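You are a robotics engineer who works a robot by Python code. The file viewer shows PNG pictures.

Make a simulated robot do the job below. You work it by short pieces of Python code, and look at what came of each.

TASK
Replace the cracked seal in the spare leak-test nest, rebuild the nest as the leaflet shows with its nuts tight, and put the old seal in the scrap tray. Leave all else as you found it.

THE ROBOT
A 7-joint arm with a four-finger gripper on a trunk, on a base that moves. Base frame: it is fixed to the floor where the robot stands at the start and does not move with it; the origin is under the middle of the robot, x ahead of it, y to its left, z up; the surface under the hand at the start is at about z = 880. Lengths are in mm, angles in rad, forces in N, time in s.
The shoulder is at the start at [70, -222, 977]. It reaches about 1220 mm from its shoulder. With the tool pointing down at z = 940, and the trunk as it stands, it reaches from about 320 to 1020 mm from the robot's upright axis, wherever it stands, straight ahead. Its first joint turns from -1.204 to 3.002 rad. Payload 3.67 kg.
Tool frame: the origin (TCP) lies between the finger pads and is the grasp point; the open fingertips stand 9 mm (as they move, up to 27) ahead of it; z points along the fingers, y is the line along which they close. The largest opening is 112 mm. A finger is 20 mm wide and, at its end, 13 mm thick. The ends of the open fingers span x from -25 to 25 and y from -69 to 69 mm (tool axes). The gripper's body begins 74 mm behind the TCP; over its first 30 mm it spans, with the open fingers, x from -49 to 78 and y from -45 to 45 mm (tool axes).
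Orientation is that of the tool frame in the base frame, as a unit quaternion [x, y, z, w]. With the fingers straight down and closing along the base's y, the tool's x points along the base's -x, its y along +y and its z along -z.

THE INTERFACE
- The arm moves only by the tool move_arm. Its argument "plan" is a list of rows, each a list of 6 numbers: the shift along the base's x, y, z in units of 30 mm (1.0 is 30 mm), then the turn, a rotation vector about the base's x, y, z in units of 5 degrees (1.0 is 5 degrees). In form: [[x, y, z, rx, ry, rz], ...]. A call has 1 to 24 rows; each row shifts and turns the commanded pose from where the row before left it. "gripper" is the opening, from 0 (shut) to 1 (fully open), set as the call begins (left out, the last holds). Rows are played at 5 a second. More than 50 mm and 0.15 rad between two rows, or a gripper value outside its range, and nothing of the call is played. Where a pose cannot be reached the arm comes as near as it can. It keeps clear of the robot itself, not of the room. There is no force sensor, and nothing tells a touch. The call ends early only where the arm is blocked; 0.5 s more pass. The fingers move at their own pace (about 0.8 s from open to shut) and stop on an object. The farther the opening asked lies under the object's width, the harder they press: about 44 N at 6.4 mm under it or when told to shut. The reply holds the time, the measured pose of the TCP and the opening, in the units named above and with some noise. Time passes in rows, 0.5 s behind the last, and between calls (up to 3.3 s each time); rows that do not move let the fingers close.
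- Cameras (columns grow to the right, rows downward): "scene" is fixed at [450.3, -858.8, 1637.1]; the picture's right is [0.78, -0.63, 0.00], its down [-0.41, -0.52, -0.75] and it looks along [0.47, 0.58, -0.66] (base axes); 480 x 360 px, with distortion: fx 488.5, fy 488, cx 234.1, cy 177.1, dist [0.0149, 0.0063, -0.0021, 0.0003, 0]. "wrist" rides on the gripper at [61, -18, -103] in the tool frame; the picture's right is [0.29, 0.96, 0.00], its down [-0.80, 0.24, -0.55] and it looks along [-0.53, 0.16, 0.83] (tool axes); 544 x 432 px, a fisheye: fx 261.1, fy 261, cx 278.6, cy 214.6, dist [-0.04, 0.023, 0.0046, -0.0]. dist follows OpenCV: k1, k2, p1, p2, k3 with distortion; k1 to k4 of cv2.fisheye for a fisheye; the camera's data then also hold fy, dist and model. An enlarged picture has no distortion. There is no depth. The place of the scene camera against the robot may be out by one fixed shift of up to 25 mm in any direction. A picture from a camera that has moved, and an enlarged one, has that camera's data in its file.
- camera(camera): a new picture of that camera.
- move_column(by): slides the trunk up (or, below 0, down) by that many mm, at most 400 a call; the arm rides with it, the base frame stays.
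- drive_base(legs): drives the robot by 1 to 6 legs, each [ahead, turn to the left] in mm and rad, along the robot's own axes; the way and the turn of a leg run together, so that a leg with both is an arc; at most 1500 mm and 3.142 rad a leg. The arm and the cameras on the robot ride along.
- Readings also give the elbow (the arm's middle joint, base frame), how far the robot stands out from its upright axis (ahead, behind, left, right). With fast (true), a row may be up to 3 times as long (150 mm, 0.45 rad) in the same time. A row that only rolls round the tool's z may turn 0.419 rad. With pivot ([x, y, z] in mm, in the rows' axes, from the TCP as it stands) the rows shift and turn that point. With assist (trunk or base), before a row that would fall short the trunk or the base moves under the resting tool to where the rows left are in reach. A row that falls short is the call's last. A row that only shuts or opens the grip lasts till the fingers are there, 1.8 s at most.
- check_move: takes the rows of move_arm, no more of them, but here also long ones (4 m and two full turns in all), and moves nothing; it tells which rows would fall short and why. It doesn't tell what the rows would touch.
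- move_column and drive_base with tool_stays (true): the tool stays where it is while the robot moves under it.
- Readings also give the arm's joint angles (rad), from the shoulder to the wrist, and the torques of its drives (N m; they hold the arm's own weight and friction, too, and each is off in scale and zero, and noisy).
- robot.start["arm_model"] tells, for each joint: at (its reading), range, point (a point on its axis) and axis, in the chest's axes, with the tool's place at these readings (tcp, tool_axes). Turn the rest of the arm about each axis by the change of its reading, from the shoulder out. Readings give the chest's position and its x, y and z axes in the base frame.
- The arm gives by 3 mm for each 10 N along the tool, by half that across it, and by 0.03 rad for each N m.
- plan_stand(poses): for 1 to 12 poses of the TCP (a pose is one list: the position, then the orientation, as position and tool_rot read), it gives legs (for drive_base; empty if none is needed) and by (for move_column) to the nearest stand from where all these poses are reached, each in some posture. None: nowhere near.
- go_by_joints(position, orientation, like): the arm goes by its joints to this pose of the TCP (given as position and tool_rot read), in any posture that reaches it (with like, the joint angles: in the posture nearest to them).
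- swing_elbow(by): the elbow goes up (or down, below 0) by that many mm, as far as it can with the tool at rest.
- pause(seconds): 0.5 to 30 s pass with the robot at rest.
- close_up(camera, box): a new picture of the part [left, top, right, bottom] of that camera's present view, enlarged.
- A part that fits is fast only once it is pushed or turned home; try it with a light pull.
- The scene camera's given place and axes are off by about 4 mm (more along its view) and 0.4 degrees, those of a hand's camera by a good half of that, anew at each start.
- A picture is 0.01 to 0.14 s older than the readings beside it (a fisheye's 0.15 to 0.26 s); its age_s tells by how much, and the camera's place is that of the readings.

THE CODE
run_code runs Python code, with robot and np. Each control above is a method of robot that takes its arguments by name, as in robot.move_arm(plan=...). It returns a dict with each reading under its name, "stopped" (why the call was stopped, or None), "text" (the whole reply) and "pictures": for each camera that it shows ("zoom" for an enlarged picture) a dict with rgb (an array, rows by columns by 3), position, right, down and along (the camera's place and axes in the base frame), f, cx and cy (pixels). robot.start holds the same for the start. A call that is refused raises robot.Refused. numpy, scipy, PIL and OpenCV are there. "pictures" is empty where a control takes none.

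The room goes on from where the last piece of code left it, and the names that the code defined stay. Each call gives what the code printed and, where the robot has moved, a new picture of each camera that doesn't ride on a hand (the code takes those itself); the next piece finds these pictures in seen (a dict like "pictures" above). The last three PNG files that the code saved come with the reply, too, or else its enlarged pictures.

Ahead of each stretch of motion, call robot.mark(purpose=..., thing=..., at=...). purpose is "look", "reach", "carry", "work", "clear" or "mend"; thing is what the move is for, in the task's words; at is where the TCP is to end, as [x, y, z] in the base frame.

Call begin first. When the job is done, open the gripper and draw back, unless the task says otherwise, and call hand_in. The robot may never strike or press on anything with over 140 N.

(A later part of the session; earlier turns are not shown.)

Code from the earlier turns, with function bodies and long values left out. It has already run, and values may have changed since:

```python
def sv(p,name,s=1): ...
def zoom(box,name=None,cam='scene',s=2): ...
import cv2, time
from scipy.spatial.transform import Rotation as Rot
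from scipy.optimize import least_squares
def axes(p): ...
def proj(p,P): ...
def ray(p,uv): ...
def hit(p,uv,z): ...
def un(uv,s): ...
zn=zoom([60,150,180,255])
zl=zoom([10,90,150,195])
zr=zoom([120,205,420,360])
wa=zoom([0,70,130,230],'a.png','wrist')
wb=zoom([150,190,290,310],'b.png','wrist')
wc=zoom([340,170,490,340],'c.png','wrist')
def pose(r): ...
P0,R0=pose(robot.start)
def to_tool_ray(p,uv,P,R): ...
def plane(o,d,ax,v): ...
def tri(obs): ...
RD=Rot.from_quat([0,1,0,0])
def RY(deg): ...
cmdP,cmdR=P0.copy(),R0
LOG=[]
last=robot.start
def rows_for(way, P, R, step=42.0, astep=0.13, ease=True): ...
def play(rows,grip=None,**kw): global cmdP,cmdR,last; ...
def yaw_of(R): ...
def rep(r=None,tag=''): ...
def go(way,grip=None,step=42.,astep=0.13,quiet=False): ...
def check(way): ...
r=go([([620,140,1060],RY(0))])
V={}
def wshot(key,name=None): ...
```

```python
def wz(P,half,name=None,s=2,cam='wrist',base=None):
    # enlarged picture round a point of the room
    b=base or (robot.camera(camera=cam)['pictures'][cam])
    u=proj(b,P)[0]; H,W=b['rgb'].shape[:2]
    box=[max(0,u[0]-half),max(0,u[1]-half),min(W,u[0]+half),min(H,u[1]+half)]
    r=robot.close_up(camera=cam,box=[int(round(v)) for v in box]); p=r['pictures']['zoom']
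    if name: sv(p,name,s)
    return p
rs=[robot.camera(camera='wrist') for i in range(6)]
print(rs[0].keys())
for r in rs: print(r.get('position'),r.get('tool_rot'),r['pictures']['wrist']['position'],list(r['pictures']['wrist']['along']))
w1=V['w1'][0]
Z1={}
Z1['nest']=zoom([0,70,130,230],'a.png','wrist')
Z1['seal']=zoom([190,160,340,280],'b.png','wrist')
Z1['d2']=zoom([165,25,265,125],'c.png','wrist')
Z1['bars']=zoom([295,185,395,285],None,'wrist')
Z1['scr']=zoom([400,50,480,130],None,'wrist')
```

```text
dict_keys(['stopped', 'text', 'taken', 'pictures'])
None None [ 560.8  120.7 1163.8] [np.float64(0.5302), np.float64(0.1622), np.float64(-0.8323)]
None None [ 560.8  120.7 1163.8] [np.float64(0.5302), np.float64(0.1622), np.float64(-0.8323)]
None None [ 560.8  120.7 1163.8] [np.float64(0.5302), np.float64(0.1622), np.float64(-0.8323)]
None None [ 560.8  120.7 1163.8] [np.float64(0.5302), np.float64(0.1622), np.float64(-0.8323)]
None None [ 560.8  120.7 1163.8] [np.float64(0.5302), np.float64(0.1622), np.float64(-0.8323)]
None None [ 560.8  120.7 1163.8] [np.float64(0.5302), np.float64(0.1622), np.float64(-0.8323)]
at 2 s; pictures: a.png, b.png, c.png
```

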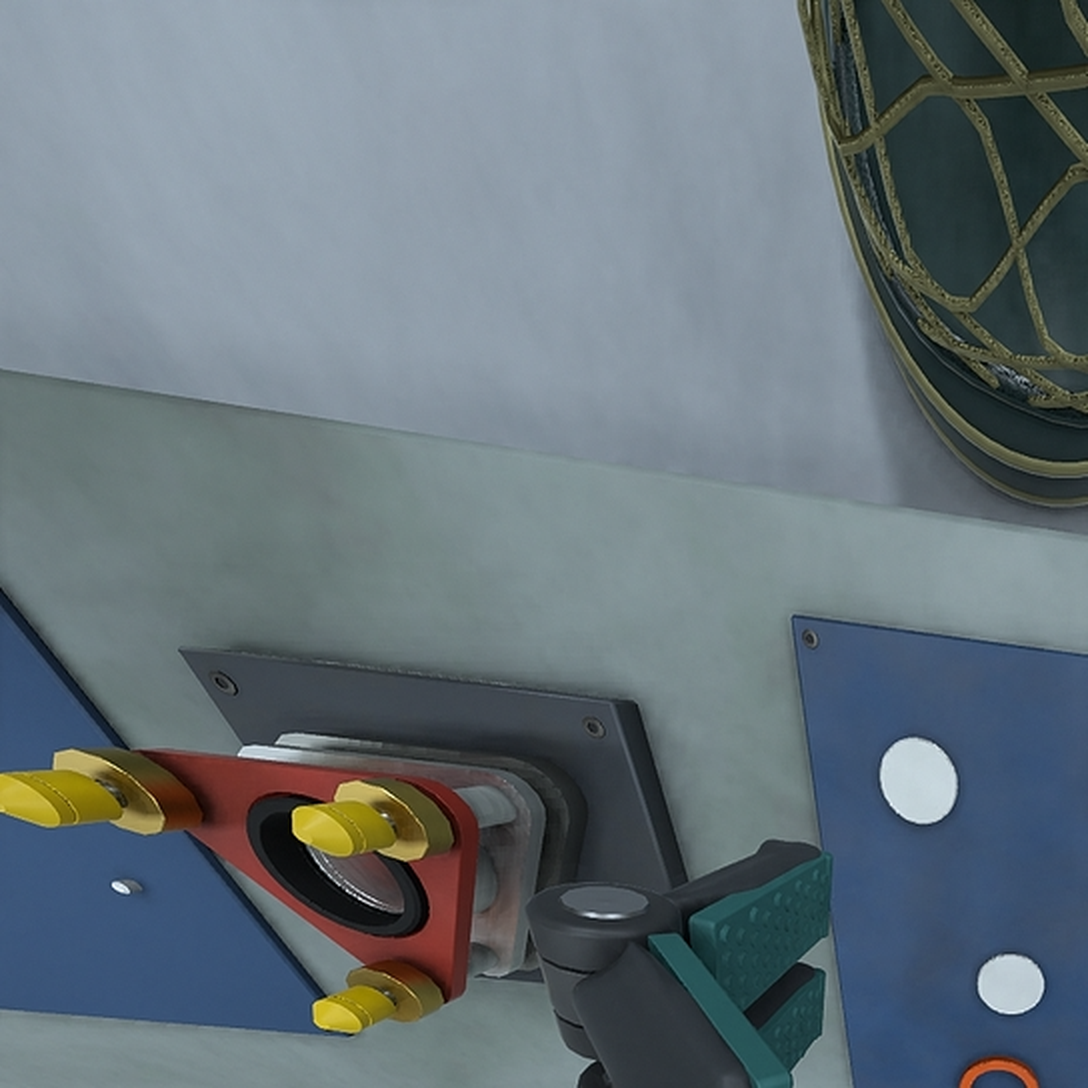

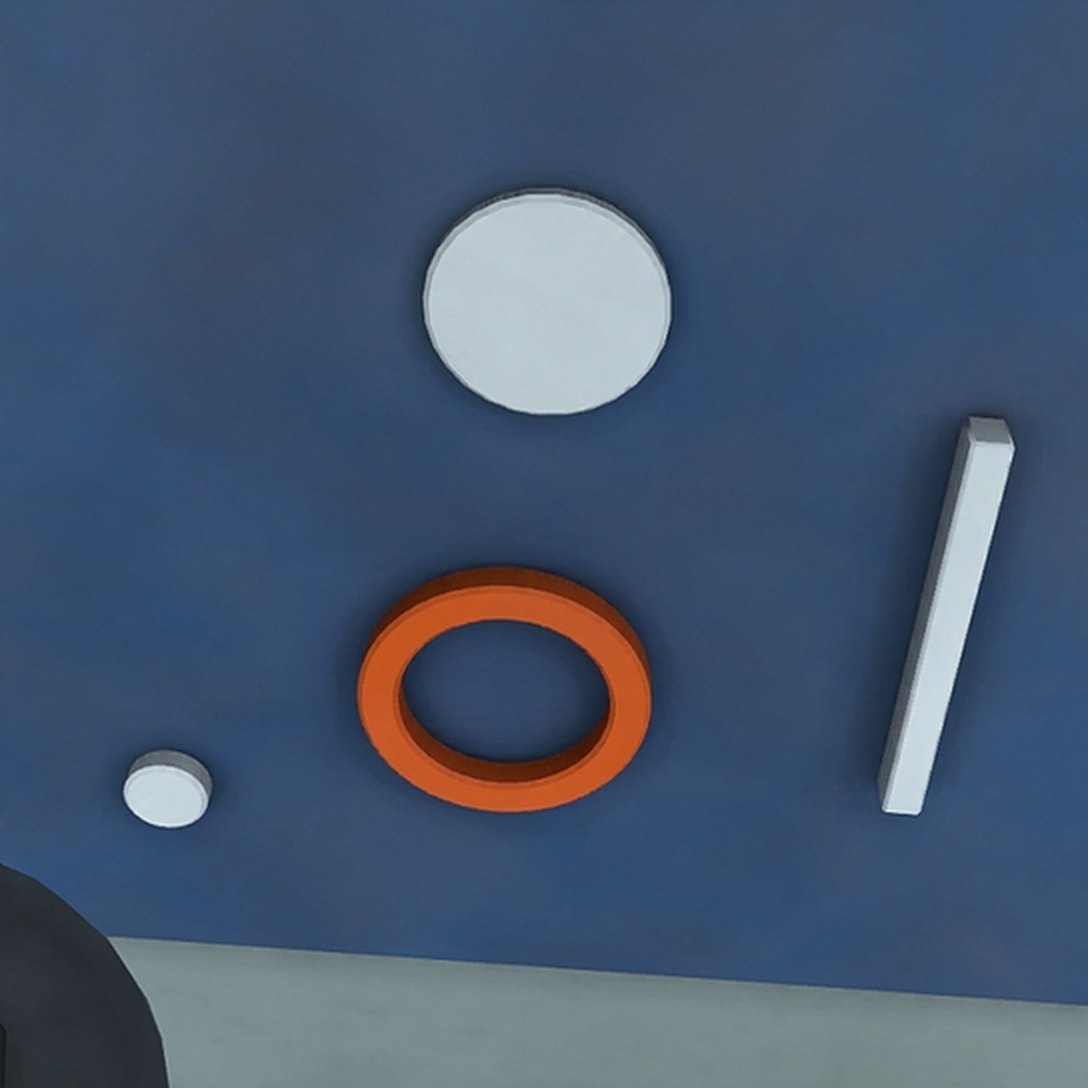

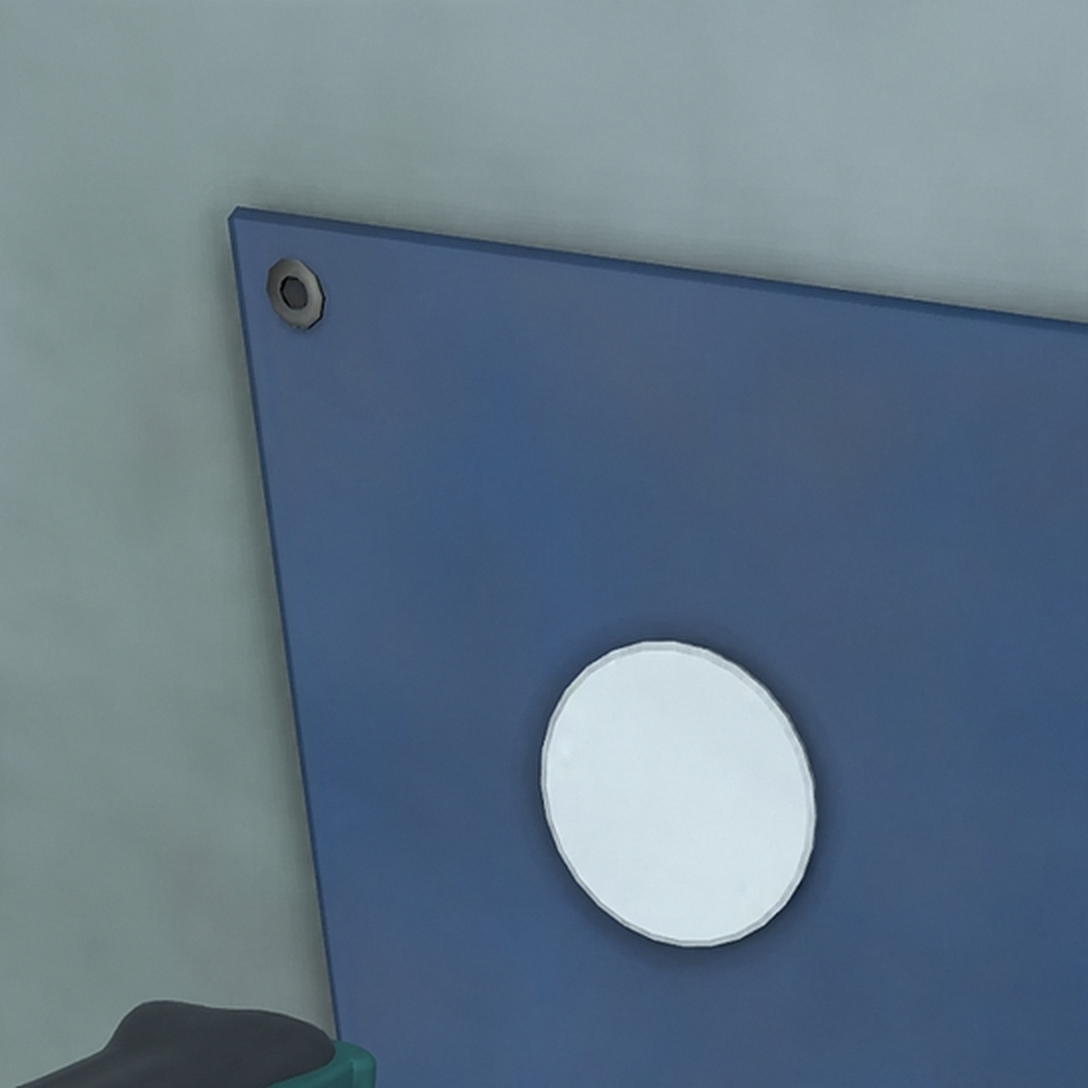

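```python
OBS=[]
def ob(name,p,uv,s=2,sig=1.0): OBS.append((name,p,np.array(un(uv,s)),sig))
# scene
for n,uv in dict(capA=(277,158),capB=(665,76),capC=(524,331),ns1=(165,465),ns2=(571,781),ns3=(993,472)).items(): ob(n,zn,uv,2.5)
for n,uv in dict(small=(742,286),d1=(354,365),d2=(168,585),ms_fl=(418,7),ms_fr=(888,279),b1a=(158,178),b1b=(356,82),b2a=(259,246),b2b=(458,144)).items(): ob(n,zl,uv)
for n,uv in dict(p1=(283,353),p2=(385,423),p3=(495,498),p4=(163,456),p5=(265,535),p6=(378,622),rs_fl=(333,241),rs_fr=(651,441),rs_nl=(45,479)).items(): ob(n,zr,uv)
# wrist, start
for n,uv in dict(d2=(537,826),ns1=(191,777),ns4=(367,1012),ms_nr=(384,694),ms_nl=(1017,772)).items(): ob(n,wa,uv)
for n,uv in dict(ms_fl=(816,832),b1a=(621,345),b1b=(625,680),b2a=(250,313)).items(): ob(n,wb,uv,sig=2)
# wrist, second stop
for n,uv in dict(ns1=(593,727),ns2=(223,682),capA=(299,822),capB=(319,1014),p1=(121,886)).items(): ob(n,Z1['nest'],uv)
for n,uv in dict(d1=(547,304),small=(166,796),b2a=(992,443),b2b=(901,812)).items(): ob(n,Z1['seal'],uv,sig=2)
for n,uv in dict(d2=(678,794),ms_nr=(294,293)).items(): ob(n,Z1['d2'],uv,sig=2)
def is_scene(p): return abs(p['position'][2]-1637.1)<1 and abs(p['position'][1]+858.8)<1
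def vkey(p): return tuple(np.round(np.r_[p['position'],p['along']],4))
CAL=dict(w=np.zeros(6),s=np.zeros(6),v={})
def orth(A):
    U,_,Vt=np.linalg.svd(A); return U@Vt
def corr(p,cal=None,view=True):
    cal=cal or CAL; q=dict(p); A=orth(axes(p)); o=np.array(p['position'],float)
    d=cal['s'] if is_scene(p) else cal['w']
    if view and not is_scene(p): d=d+cal['v'].get(vkey(p),0)
    o=o+d[:3]@A; A=Rot.from_rotvec(d[3:]).as_matrix().T@A
    q['position']=o; q['right'],q['down'],q['along']=A; return q
PT={}
EXTRA=[]
def bundle(verbose=True):
    global CAL
    names=sorted({o[0] for o in OBS}); names=[n for n in names if len({vkey(o[1]) for o in OBS if o[0]==n})>1]
    views=sorted({vkey(o[1]) for o in OBS if not is_scene(o[1])})
    X0=[PT[n] if n in PT else tri([(corr(o[1]),o[2]) for o in OBS if o[0]==n])[0] for n in names]
    x0=np.r_[CAL['w'],CAL['s'],np.zeros(6*len(views)),np.ravel(X0)]
    use=[o for o in OBS if o[0] in names]
    def unpack(x):
        cal=dict(w=x[:6],s=x[6:12],v={k:x[12+6*i:18+6*i] for i,k in enumerate(views)})
        return cal,dict(zip(names,x[12+6*len(views):].reshape(-1,3)))
    def res(x):
        cal,X=unpack(x); out=[]; cache={}
        for n,p,uv,sig in use:
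            if id(p) not in cache: cache[id(p)]=corr(p,cal)
            out+=list((proj(cache[id(p)],X[n])[0]-uv)/sig/0.6)
        out+=list(x[:3]/2.)+list(x[3:6]/0.004)+list(x[6:9]/15.)+list(x[9:12]/0.007)
        for k in views: out+=list(cal['v'][k][:3]/0.3)+list(cal['v'][k][3:]/0.0012)
        for f in EXTRA: out+=list(f(cal,X))
        return np.array(out)
    s=least_squares(res,x0,x_scale=np.r_[[1,1,1,.002,.002,.002]*(2+len(views)),np.ones(3*len(names))],loss='soft_l1')
    CAL,X=unpack(s.x); PT.update(X)
    if verbose:
        print('wrist',CAL['w'][:3],np.degrees(CAL['w'][3:]),'scene',CAL['s'][:3],np.degrees(CAL['s'][3:]),'cost',s.cost)
        r=res(s.x)
        for n in names: print(n,X[n],[round(float(np.hypot(*r[2*i:2*i+2])),1) for i,o in enumerate(use) if o[0]==n])
bundle()
```

```text
wrist [-0.05  0.27 -0.13] [ 0.35  0.01 -0.05] scene [-8.69 39.82  5.62] [ 0.95  0.04 -0.5 ] cost 11.943930216056275
b1a [690.87 297.2  888.7 ] [0.4, 0.4]
b1b [778.36 313.57 890.27] [0.3, 0.3]
b2a [703.41 229.24 888.92] [0.7, 0.4, 0.4]
b2b [790.45 245.01 891.17] [0.1, 0.1]
capA [ 659.78 -106.85  989.08] [0.9, 1.9]
capB [ 745.03 -135.58  989.72] [0.5, 0.9]
d1 [702.71 145.5  882.75] [0.0, 0.0]
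d2 [603.84  69.36 881.5 ] [1.0, 0.8, 1.1]
ms_fl [826.59 366.74 881.76] [0.7, 0.8]
ms_nr [561.05  12.8  879.5 ] [0.4, 0.2]
ns1 [623.42 -78.63 891.62] [0.3, 0.5, 1.2]
ns2 [ 652.   -233.72  892.8 ] [0.6, 1.4]
p1 [ 784.59 -352.1   886.55] [0.7, 0.8]
small [834.18  98.68 886.46] [0.1, 0.1]
at 2 s; pictures: none, as the robot has not moved
```

```python
robot.mark(purpose='reach',thing='first cap',at=[655,-90,1060])
r=go([([650,-80,1062],RY(-25))],grip=70)
w2=wshot('w2','a.png')
```

```text
t 3.2 pos [ 652.4  -80.4 1060.6] err [ 2.4 -0.4 -1.4] rpy [  0.02  -0.11 -24.82] grip 69.5 stop None
    q [ 2.05  0.65  1.58  1.82  2.02  1.75 -1.5 ] tau [38.15 -1.4  22.24 -5.83 -0.09 -0.01 -0.07]
at 3 s; pictures: scene, a.png
```

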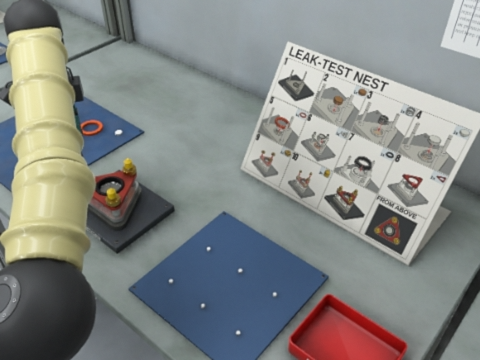

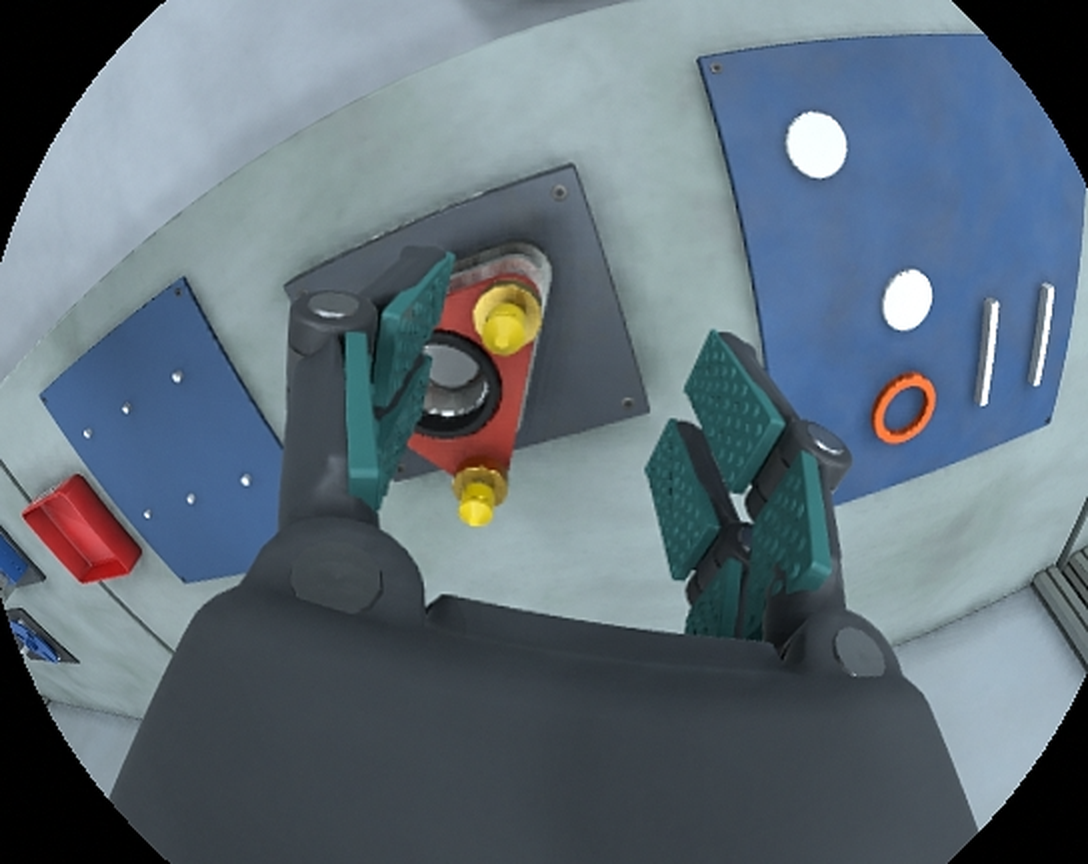

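```python
Z2={}
Z2['nest']=zoom([190,75,335,275],'a.png','wrist')
Z2['pegs']=zoom([15,125,160,290],'b.png','wrist')
Z2['left']=zoom([340,20,540,230],'c.png','wrist')
Z2['capA']=zoom([215,120,305,210],None,'wrist')
Z2['capB']=zoom([195,190,285,280],None,'wrist')
Z2['fing']=zoom([310,150,440,310],None,'wrist')
Z2['fingL']=zoom([135,110,255,270],None,'wrist')
print(last['text'])
```

```text
time_s: 3.2
position: [652.4, -80.4, 1060.6]
tool_rot: [0.215, 0.977, 0.0, 0.001]
grip_width: 69.5
joint angles: [2.049, 0.651, 1.576, 1.82, 2.016, 1.754, -1.496]
joint torques: [38.15, -1.4, 22.24, -5.83, -0.09, -0.01, -0.07]
elbow: [455.7, -505.3, 1179.1]
joints allow a turn about the tool's z of: [5.061, -1.571]
trunk travel left (down, up): [-425.0, 415.0]
robot x, y, heading: [-2.2, -1.1, 0.006]
stands out: [708.0, 280.0, 300.0, 584.0]
chest position: [-0.8, 0.5, 977.9]
chest axes: [[1.0, 0.0003, -0.0003], [-0.0003, 1.0, 0.0], [0.0003, 0.0, 1.0]]
at 3 s; pictures: a.png, b.png, c.png
```

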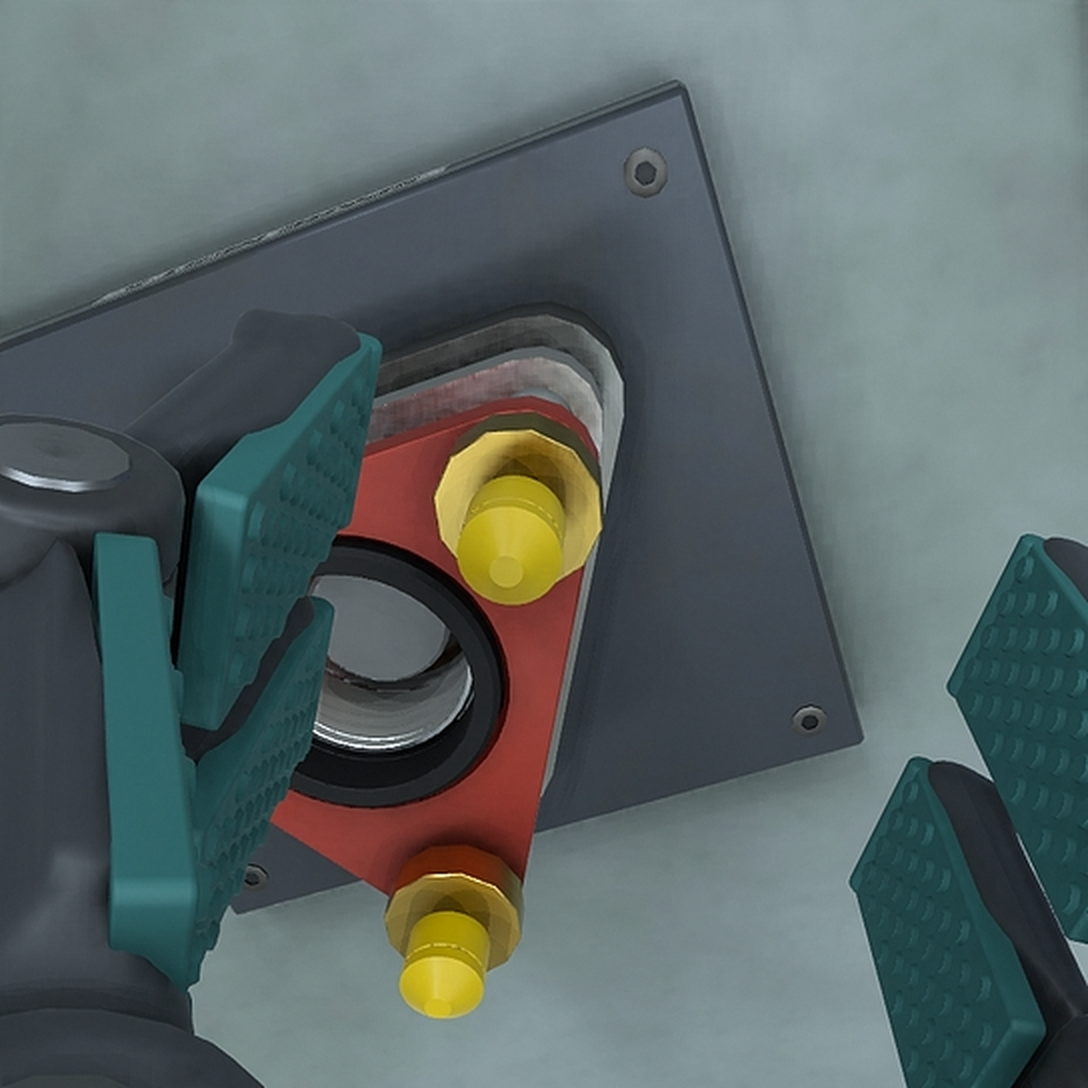

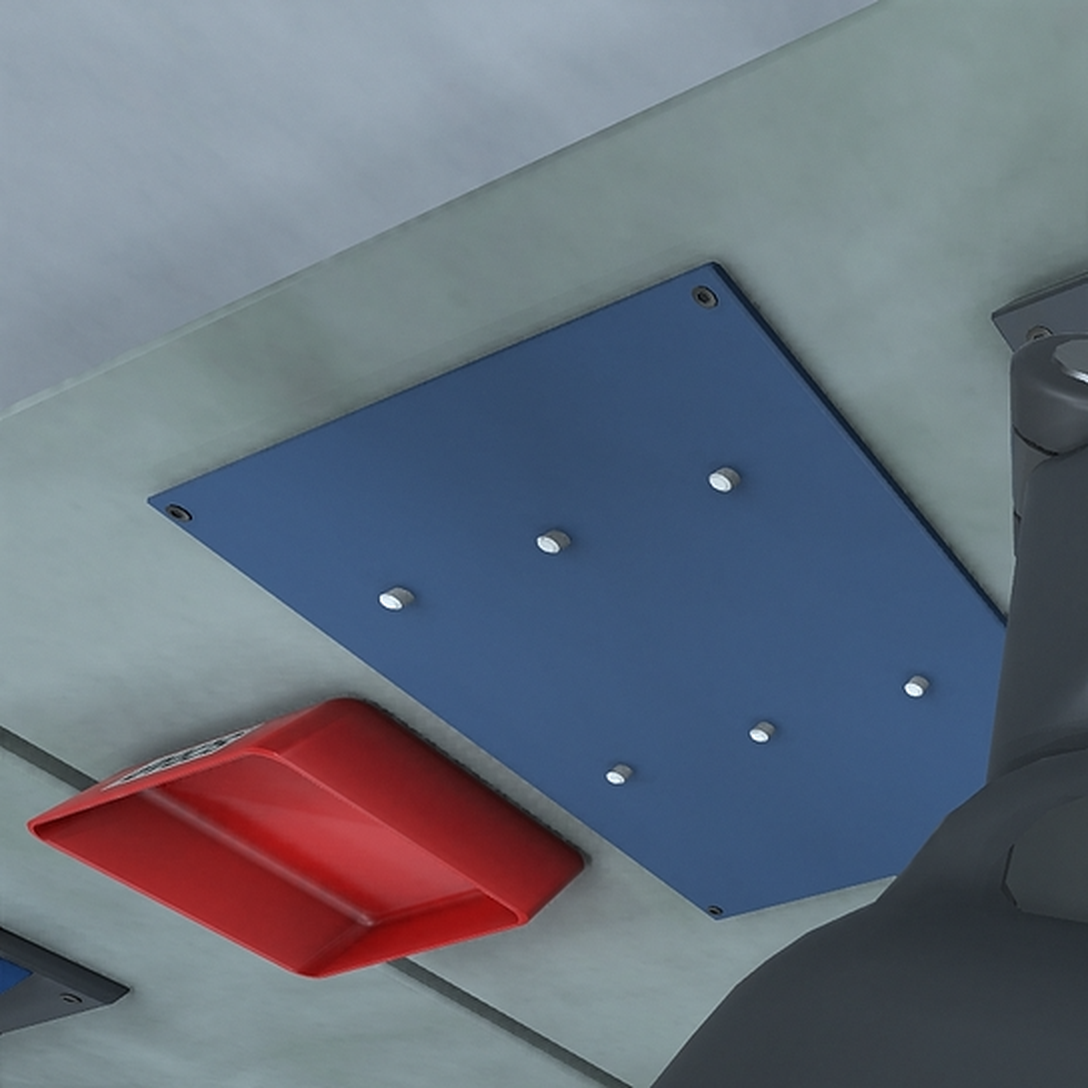

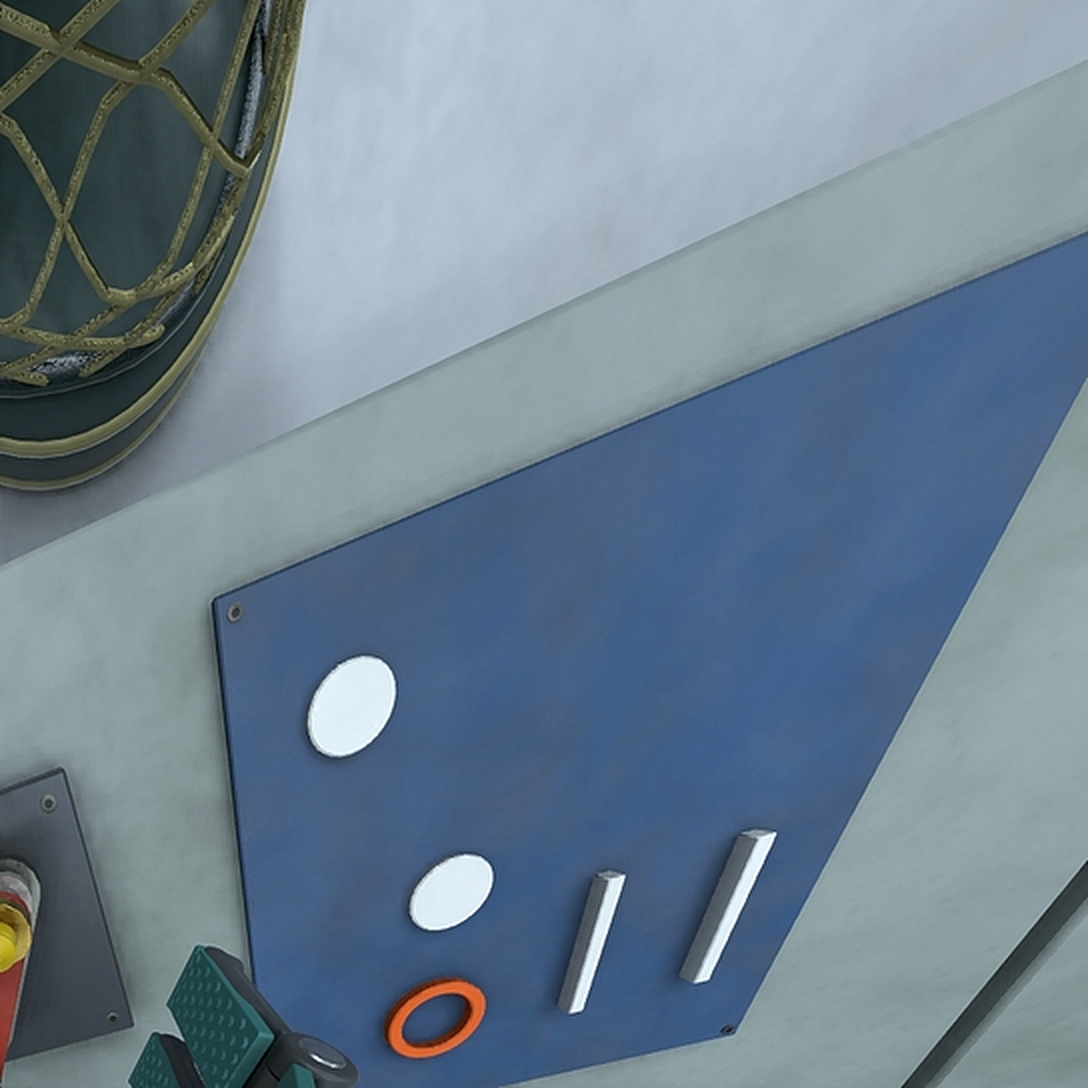

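```python
sv(Z2['capA'],'a.png',2); sv(Z2['capB'],'b.png',2); sv(Z2['fing'],'c.png',2)
```

```text
at 3 s; pictures: a.png, b.png, c.png
```

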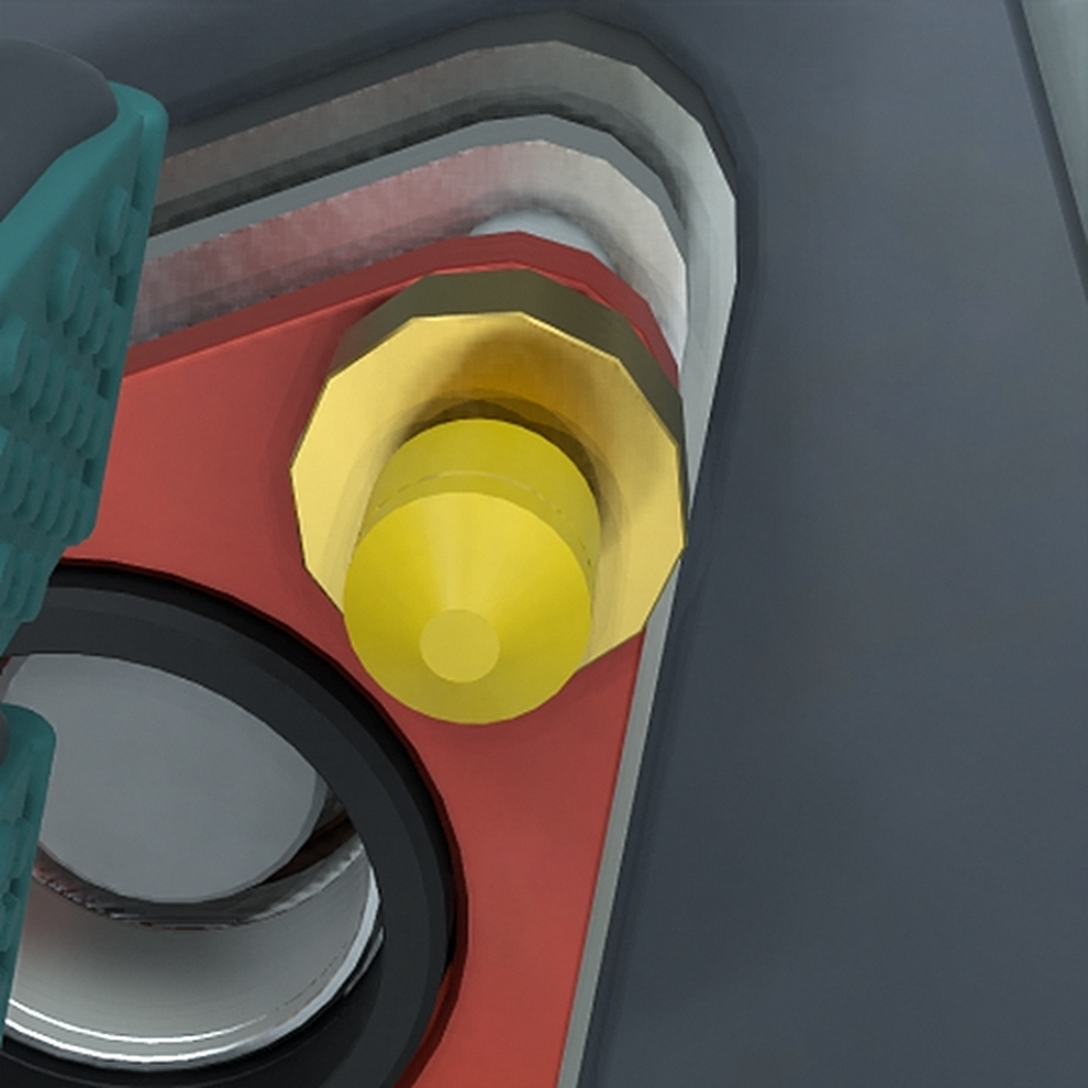

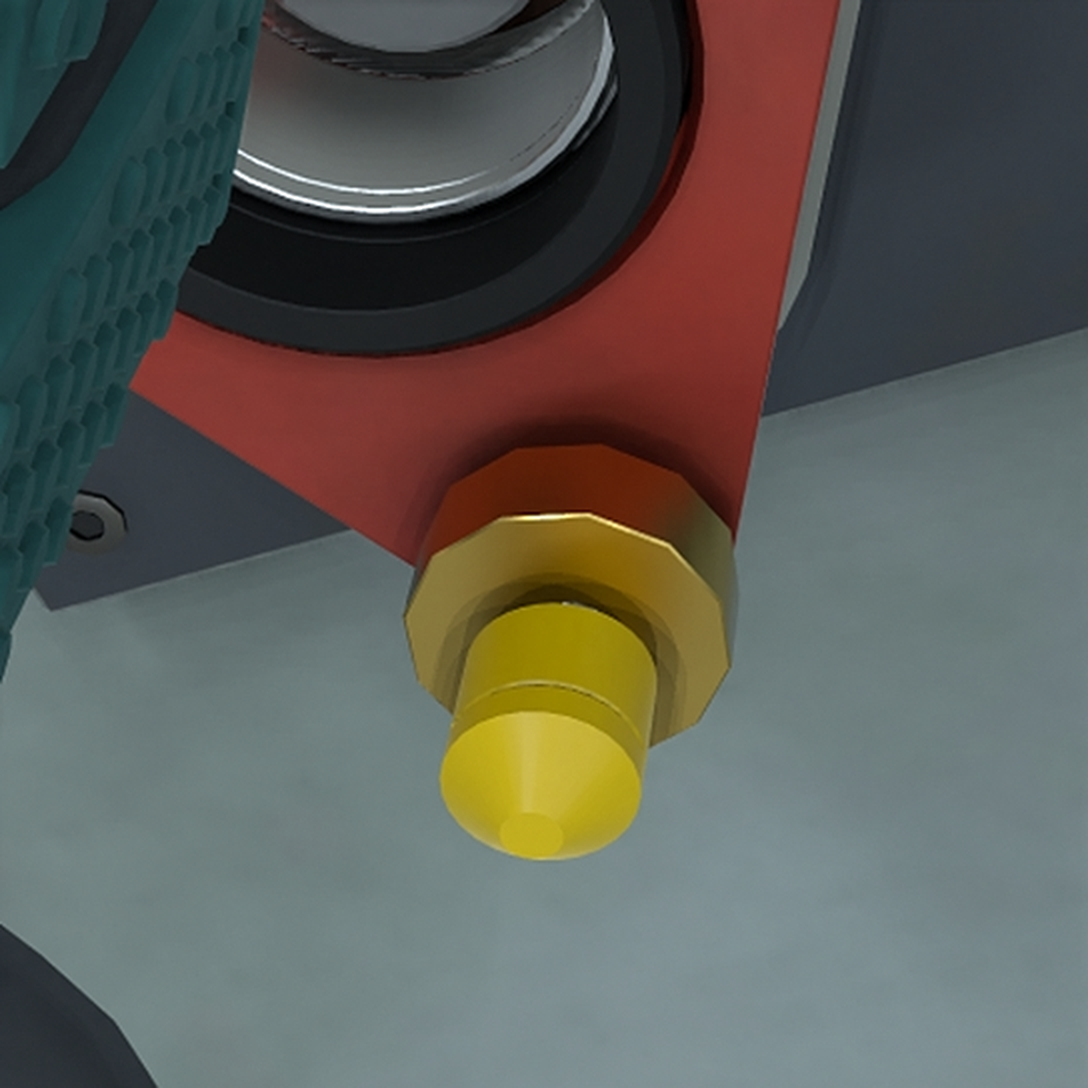

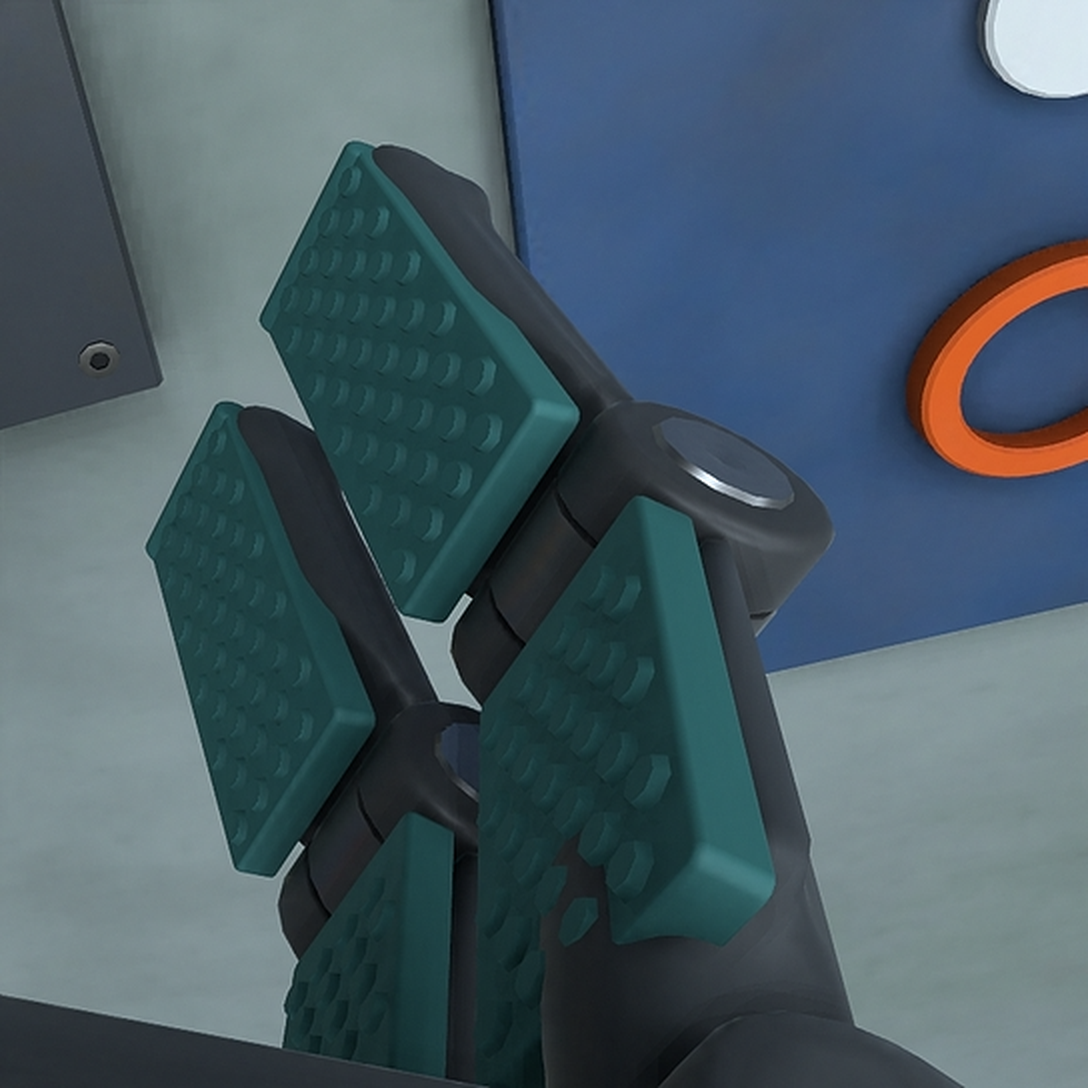

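```python
r=robot.camera(camera='wrist'); print(r['text'],r['taken'])
print(V['w2'][1]['text'],V['w2'][1]['taken'])
for p in (w2,Z2['nest'],Z2['fingL'],r['pictures']['wrist'],V['w1'][0],Z1['nest']): print(p['position'],np.round(p['along'],4).tolist(),p['age_s'])
a=w2['rgb'].astype(float); b=r['pictures']['wrist']['rgb'].astype(float)
print(cv2.phaseCorrelate(a[60:200,230:330].mean(2),b[60:200,230:330].mean(2)))
```

```text
taken 
taken 
[ 588.8  -70.4 1163. ] [0.5498, -0.0777, -0.8316] 0.207
[ 588.8  -70.4 1163. ] [0.5498, -0.0777, -0.8316] 0.207
[ 588.8  -70.4 1163. ] [0.5498, -0.0777, -0.8316] 0.207
[ 588.8  -70.4 1163. ] [0.5498, -0.0777, -0.8316] 0.207
[ 560.8  120.7 1163.8] [0.5302, 0.1622, -0.8323] 0.211
[ 560.8  120.7 1163.8] [0.5302, 0.1622, -0.8323] 0.211
((0.009146830150498886, 0.0013086183305688337), 0.9940146926626026)
at 3 s; pictures: none, as the robot has not moved
```

```python
r=robot.pause(seconds=0.5); last=r; rep(r)
w2b=wshot('w2b')
print(w2b['position'],np.round(w2b['along'],4).tolist(),w2b['age_s'])
pA=zoom([215,120,305,210],None,'wrist')
a=Z2['capA']['rgb'].astype(float).mean(2); b=pA['rgb'].astype(float).mean(2)
print(cv2.phaseCorrelate(a[130:400,130:400],b[130:400,130:400]),pA['f'])
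print(proj(Z2['capA'],PT['capA']),proj(pA,PT['capA']))
```

```text
t 3.7 pos [ 652.1  -80.5 1060.8] err [ 2.1 -0.5 -1.2] rpy [ -0.06  -0.25 -24.82] grip 69.5 stop None
    q [ 2.05  0.65  1.57  1.82  2.02  1.76 -1.5 ] tau [37.48 -1.89 21.56 -5.96 -0.06  0.09 -0.04]
[ 588.2  -71.3 1163.7] [0.5507, -0.0792, -0.831] 0.184
((13.20118360253673, -6.892179170856878), 0.7743253454455351) 1459.3
[[179.82 304.9 ]] [[191.09 303.65]]
at 4 s; pictures: scene, 049_zoom.png
```

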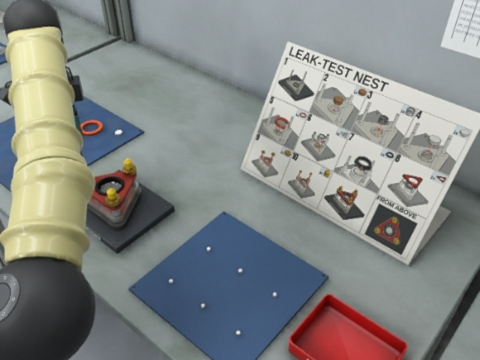

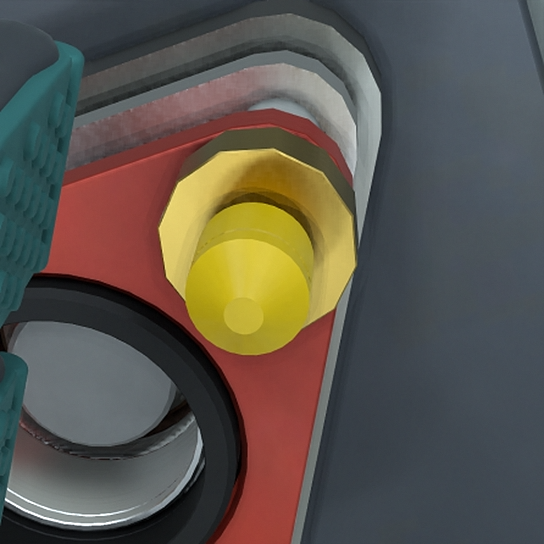

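```python
Z3={k:zoom(b,None,'wrist') for k,b in dict(nest=[190,75,335,275],pegs=[15,125,160,290],left=[340,20,540,230],capA=[215,120,305,210],capB=[195,190,285,280],fing=[310,150,440,310],fingL=[135,110,255,270]).items()}
def track(pa,pb,uv,h=8,R=20):
    a=pa['rgb'].astype(np.float32); b=pb['rgb'].astype(np.float32)
    T=cv2.getRectSubPix(a,(2*h+1,2*h+1),tuple(map(float,uv))); S=cv2.getRectSubPix(b,(2*(h+R)+1,)*2,tuple(map(float,uv)))
    m=cv2.matchTemplate(S,T,cv2.TM_SQDIFF); j,i=np.unravel_index(m.argmin(),m.shape)
    def sub(l,c,r): return 0.5*(l-r)/(l-2*c+r)
    return np.array(uv)+[i-R+sub(*m[j,i-1:i+2]),j-R+sub(*m[j-1:j+2,i])]
for k,F,h,sig in [('nest',dict(ns1=(646,173),ns4=(809,720),ns3=(253,876)),8,1.),('capA',dict(capA=(460,646)),30,2),('capB',dict(capB=(531,834)),25,2),
      ('pegs',dict(p4=(719,481),p5=(548,543),p6=(391,600),p1=(914,688),p2=(759,734),p3=(615,776),rs_nl=(704,297),rs_nr=(178,513),rs_fr=(714,911)),7,1),
      ('left',dict(ms_nr=(235,612),ms_fl=(728,1029),b2a=(614,876),b2b=(575,1011),b1a=(764,833),b1b=(699,981)),5,1.3)]:
    for n,uv in F.items():
        u=track(Z2[k],Z3[k],un(uv,2),h); OBS.append((n,Z3[k],u,sig))
# tray label
VS={vkey(Z1['nest']):4.0}
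import inspect
def bundle(verbose=True,only=None):
    global CAL
    names=sorted({o[0] for o in OBS}); names=[n for n in names if len({vkey(o[1]) for o in OBS if o[0]==n})>1]
    views=sorted({vkey(o[1]) for o in OBS if not is_scene(o[1])})
    X0=[PT[n] if n in PT else tri([(corr(o[1]),o[2]) for o in OBS if o[0]==n])[0] for n in names]
    x0=np.r_[CAL['w'],CAL['s'],np.ravel([CAL['v'].get(k,np.zeros(6)) for k in views]),np.ravel(X0)]
    use=[o for o in OBS if o[0] in names]
    def unpack(x):
        cal=dict(w=x[:6],s=x[6:12],v={k:x[12+6*i:18+6*i] for i,k in enumerate(views)})
        return cal,dict(zip(names,x[12+6*len(views):].reshape(-1,3)))
    groups={}
    for i,o in enumerate(use): groups.setdefault(id(o[1]),[]).append(i)
    def res(x):
        cal,X=unpack(x); e=np.zeros((len(use),2))
        for g in groups.values():
            q=corr(use[g[0]][1],cal)
            e[g]=(proj(q,[X[use[i][0]] for i in g])-np.array([use[i][2] for i in g]))/np.array([use[i][3] for i in g])[:,None]/0.5
        out=list(e.ravel())
        out+=list(x[:3]/2.)+list(x[3:6]/0.004)+list(x[6:9]/15.)+list(x[9:12]/0.007)
        for k in views: m=VS.get(k,1); out+=list(cal['v'][k][:3]/0.25/m)+list(cal['v'][k][3:]/0.001/m)
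        for f in EXTRA: out+=list(f(cal,X))
        return np.array(out)
    s=least_squares(res,x0,x_scale=np.r_[[1,1,1,.002,.002,.002]*(2+len(views)),np.ones(3*len(names))],loss='soft_l1',f_scale=2)
    CAL,X=unpack(s.x); PT.update(X)
    if verbose:
        print('wrist',CAL['w'][:3],np.degrees(CAL['w'][3:]),'scene',CAL['s'][:3],np.degrees(CAL['s'][3:]),'cost',s.cost)
        for k in views: print('  view',k[:3],CAL['v'][k][:3],np.degrees(CAL['v'][k][3:]))
        r=res(s.x)
        for n in names:
            if only is None or n in only: print(n,X[n],[round(float(np.hypot(*r[2*i:2*i+2])),1) for i,o in enumerate(use) if o[0]==n])
def level(groups,sig=0.15):
    def f(cal,X):
        out=[]
        for g in groups:
            z=np.array([X[n][2] for n in g if n in X])
            if len(z)>1: out+=list((z-z.mean())/sig)
        return out
    return f
EXTRA[:]=[level([['p1','p2','p3','p4','p5','p6'],['ns1','ns2','ns3','ns4'],['ms_nr','ms_nl','ms_fl','ms_fr','rs_nl','rs_nr','rs_fr','rs_fl'],['capA','capB','capC'],['b1a','b1b','b2a','b2b']])]
bundle()
sv(Z3['fingL'],'a.png',2)
zoom([285,285,415,360],'b.png')
```

```text
wrist [-0.8   1.65  0.66] [ 0.21 -0.09 -0.08] scene [-6.82 22.11  7.34] [ 0.13 -0.19 -0.01] cost 44.32055958234654
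  view (np.float64(482.3), np.float64(311.2), np.float64(1158.8)) [-0.04 -0.   -0.02] [ 0.02 -0.03 -0.03]
  view (np.float64(560.8), np.float64(120.7), np.float64(1163.8)) [ 2.05  1.41 -0.14] [0.34 0.09 0.1 ]
  view (np.float64(588.2), np.float64(-71.3), np.float64(1163.7)) [-0.06 -0.05  0.04] [-0.03  0.02  0.02]
b1a [690.53 296.4  893.1 ] [0.5, 0.3, 1.8]
b1b [778.11 312.75 893.16] [0.3, 0.9, 0.3]
b2a [703.06 229.38 893.1 ] [0.2, 0.2, 0.4, 1.7]
b2b [790.49 246.01 893.14] [0.4, 0.1, 0.5]
capA [ 661.64 -101.24  993.21] [1.0, 8.9, 1.2]
capB [ 746.59 -131.2   993.13] [0.2, 6.4, 0.8]
d1 [702.44 147.01 886.79] [0.4, 0.4]
d2 [604.24  72.23 886.87] [0.2, 0.7, 0.5]
ms_fl [826.06 365.24 884.54] [0.7, 0.2, 1.4]
ms_nr [562.13  16.3  884.53] [0.6, 1.0, 1.7]
ns1 [623.62 -74.18 896.41] [0.6, 0.7, 1.3, 0.2]
ns2 [ 652.19 -228.13  896.47] [0.7, 1.6]
ns3 [ 780.86 -203.69  896.43] [0.4, 0.4]
ns4 [752.5  -50.29 896.43] [0.3, 0.1]
p1 [ 784.23 -347.36  888.91] [0.4, 0.7, 0.3]
p2 [ 798.95 -426.28  888.89] [0.4, 0.3]
p3 [ 813.51 -504.59  888.91] [0.4, 0.3]
p4 [ 685.79 -366.4   888.94] [0.7, 0.3]
p5 [ 700.51 -444.61  888.93] [0.3, 0.2]
p6 [ 715.28 -523.23  888.89] [0.4, 0.5]
rs_fr [ 912.   -529.51  884.54] [0.3, 0.2]
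rs_nl [ 627.22 -334.77  884.54] [0.4, 0.2]
small [833.81 100.52 888.33] [0.1, 0.1]
at 4 s; pictures: a.png, b.png
```

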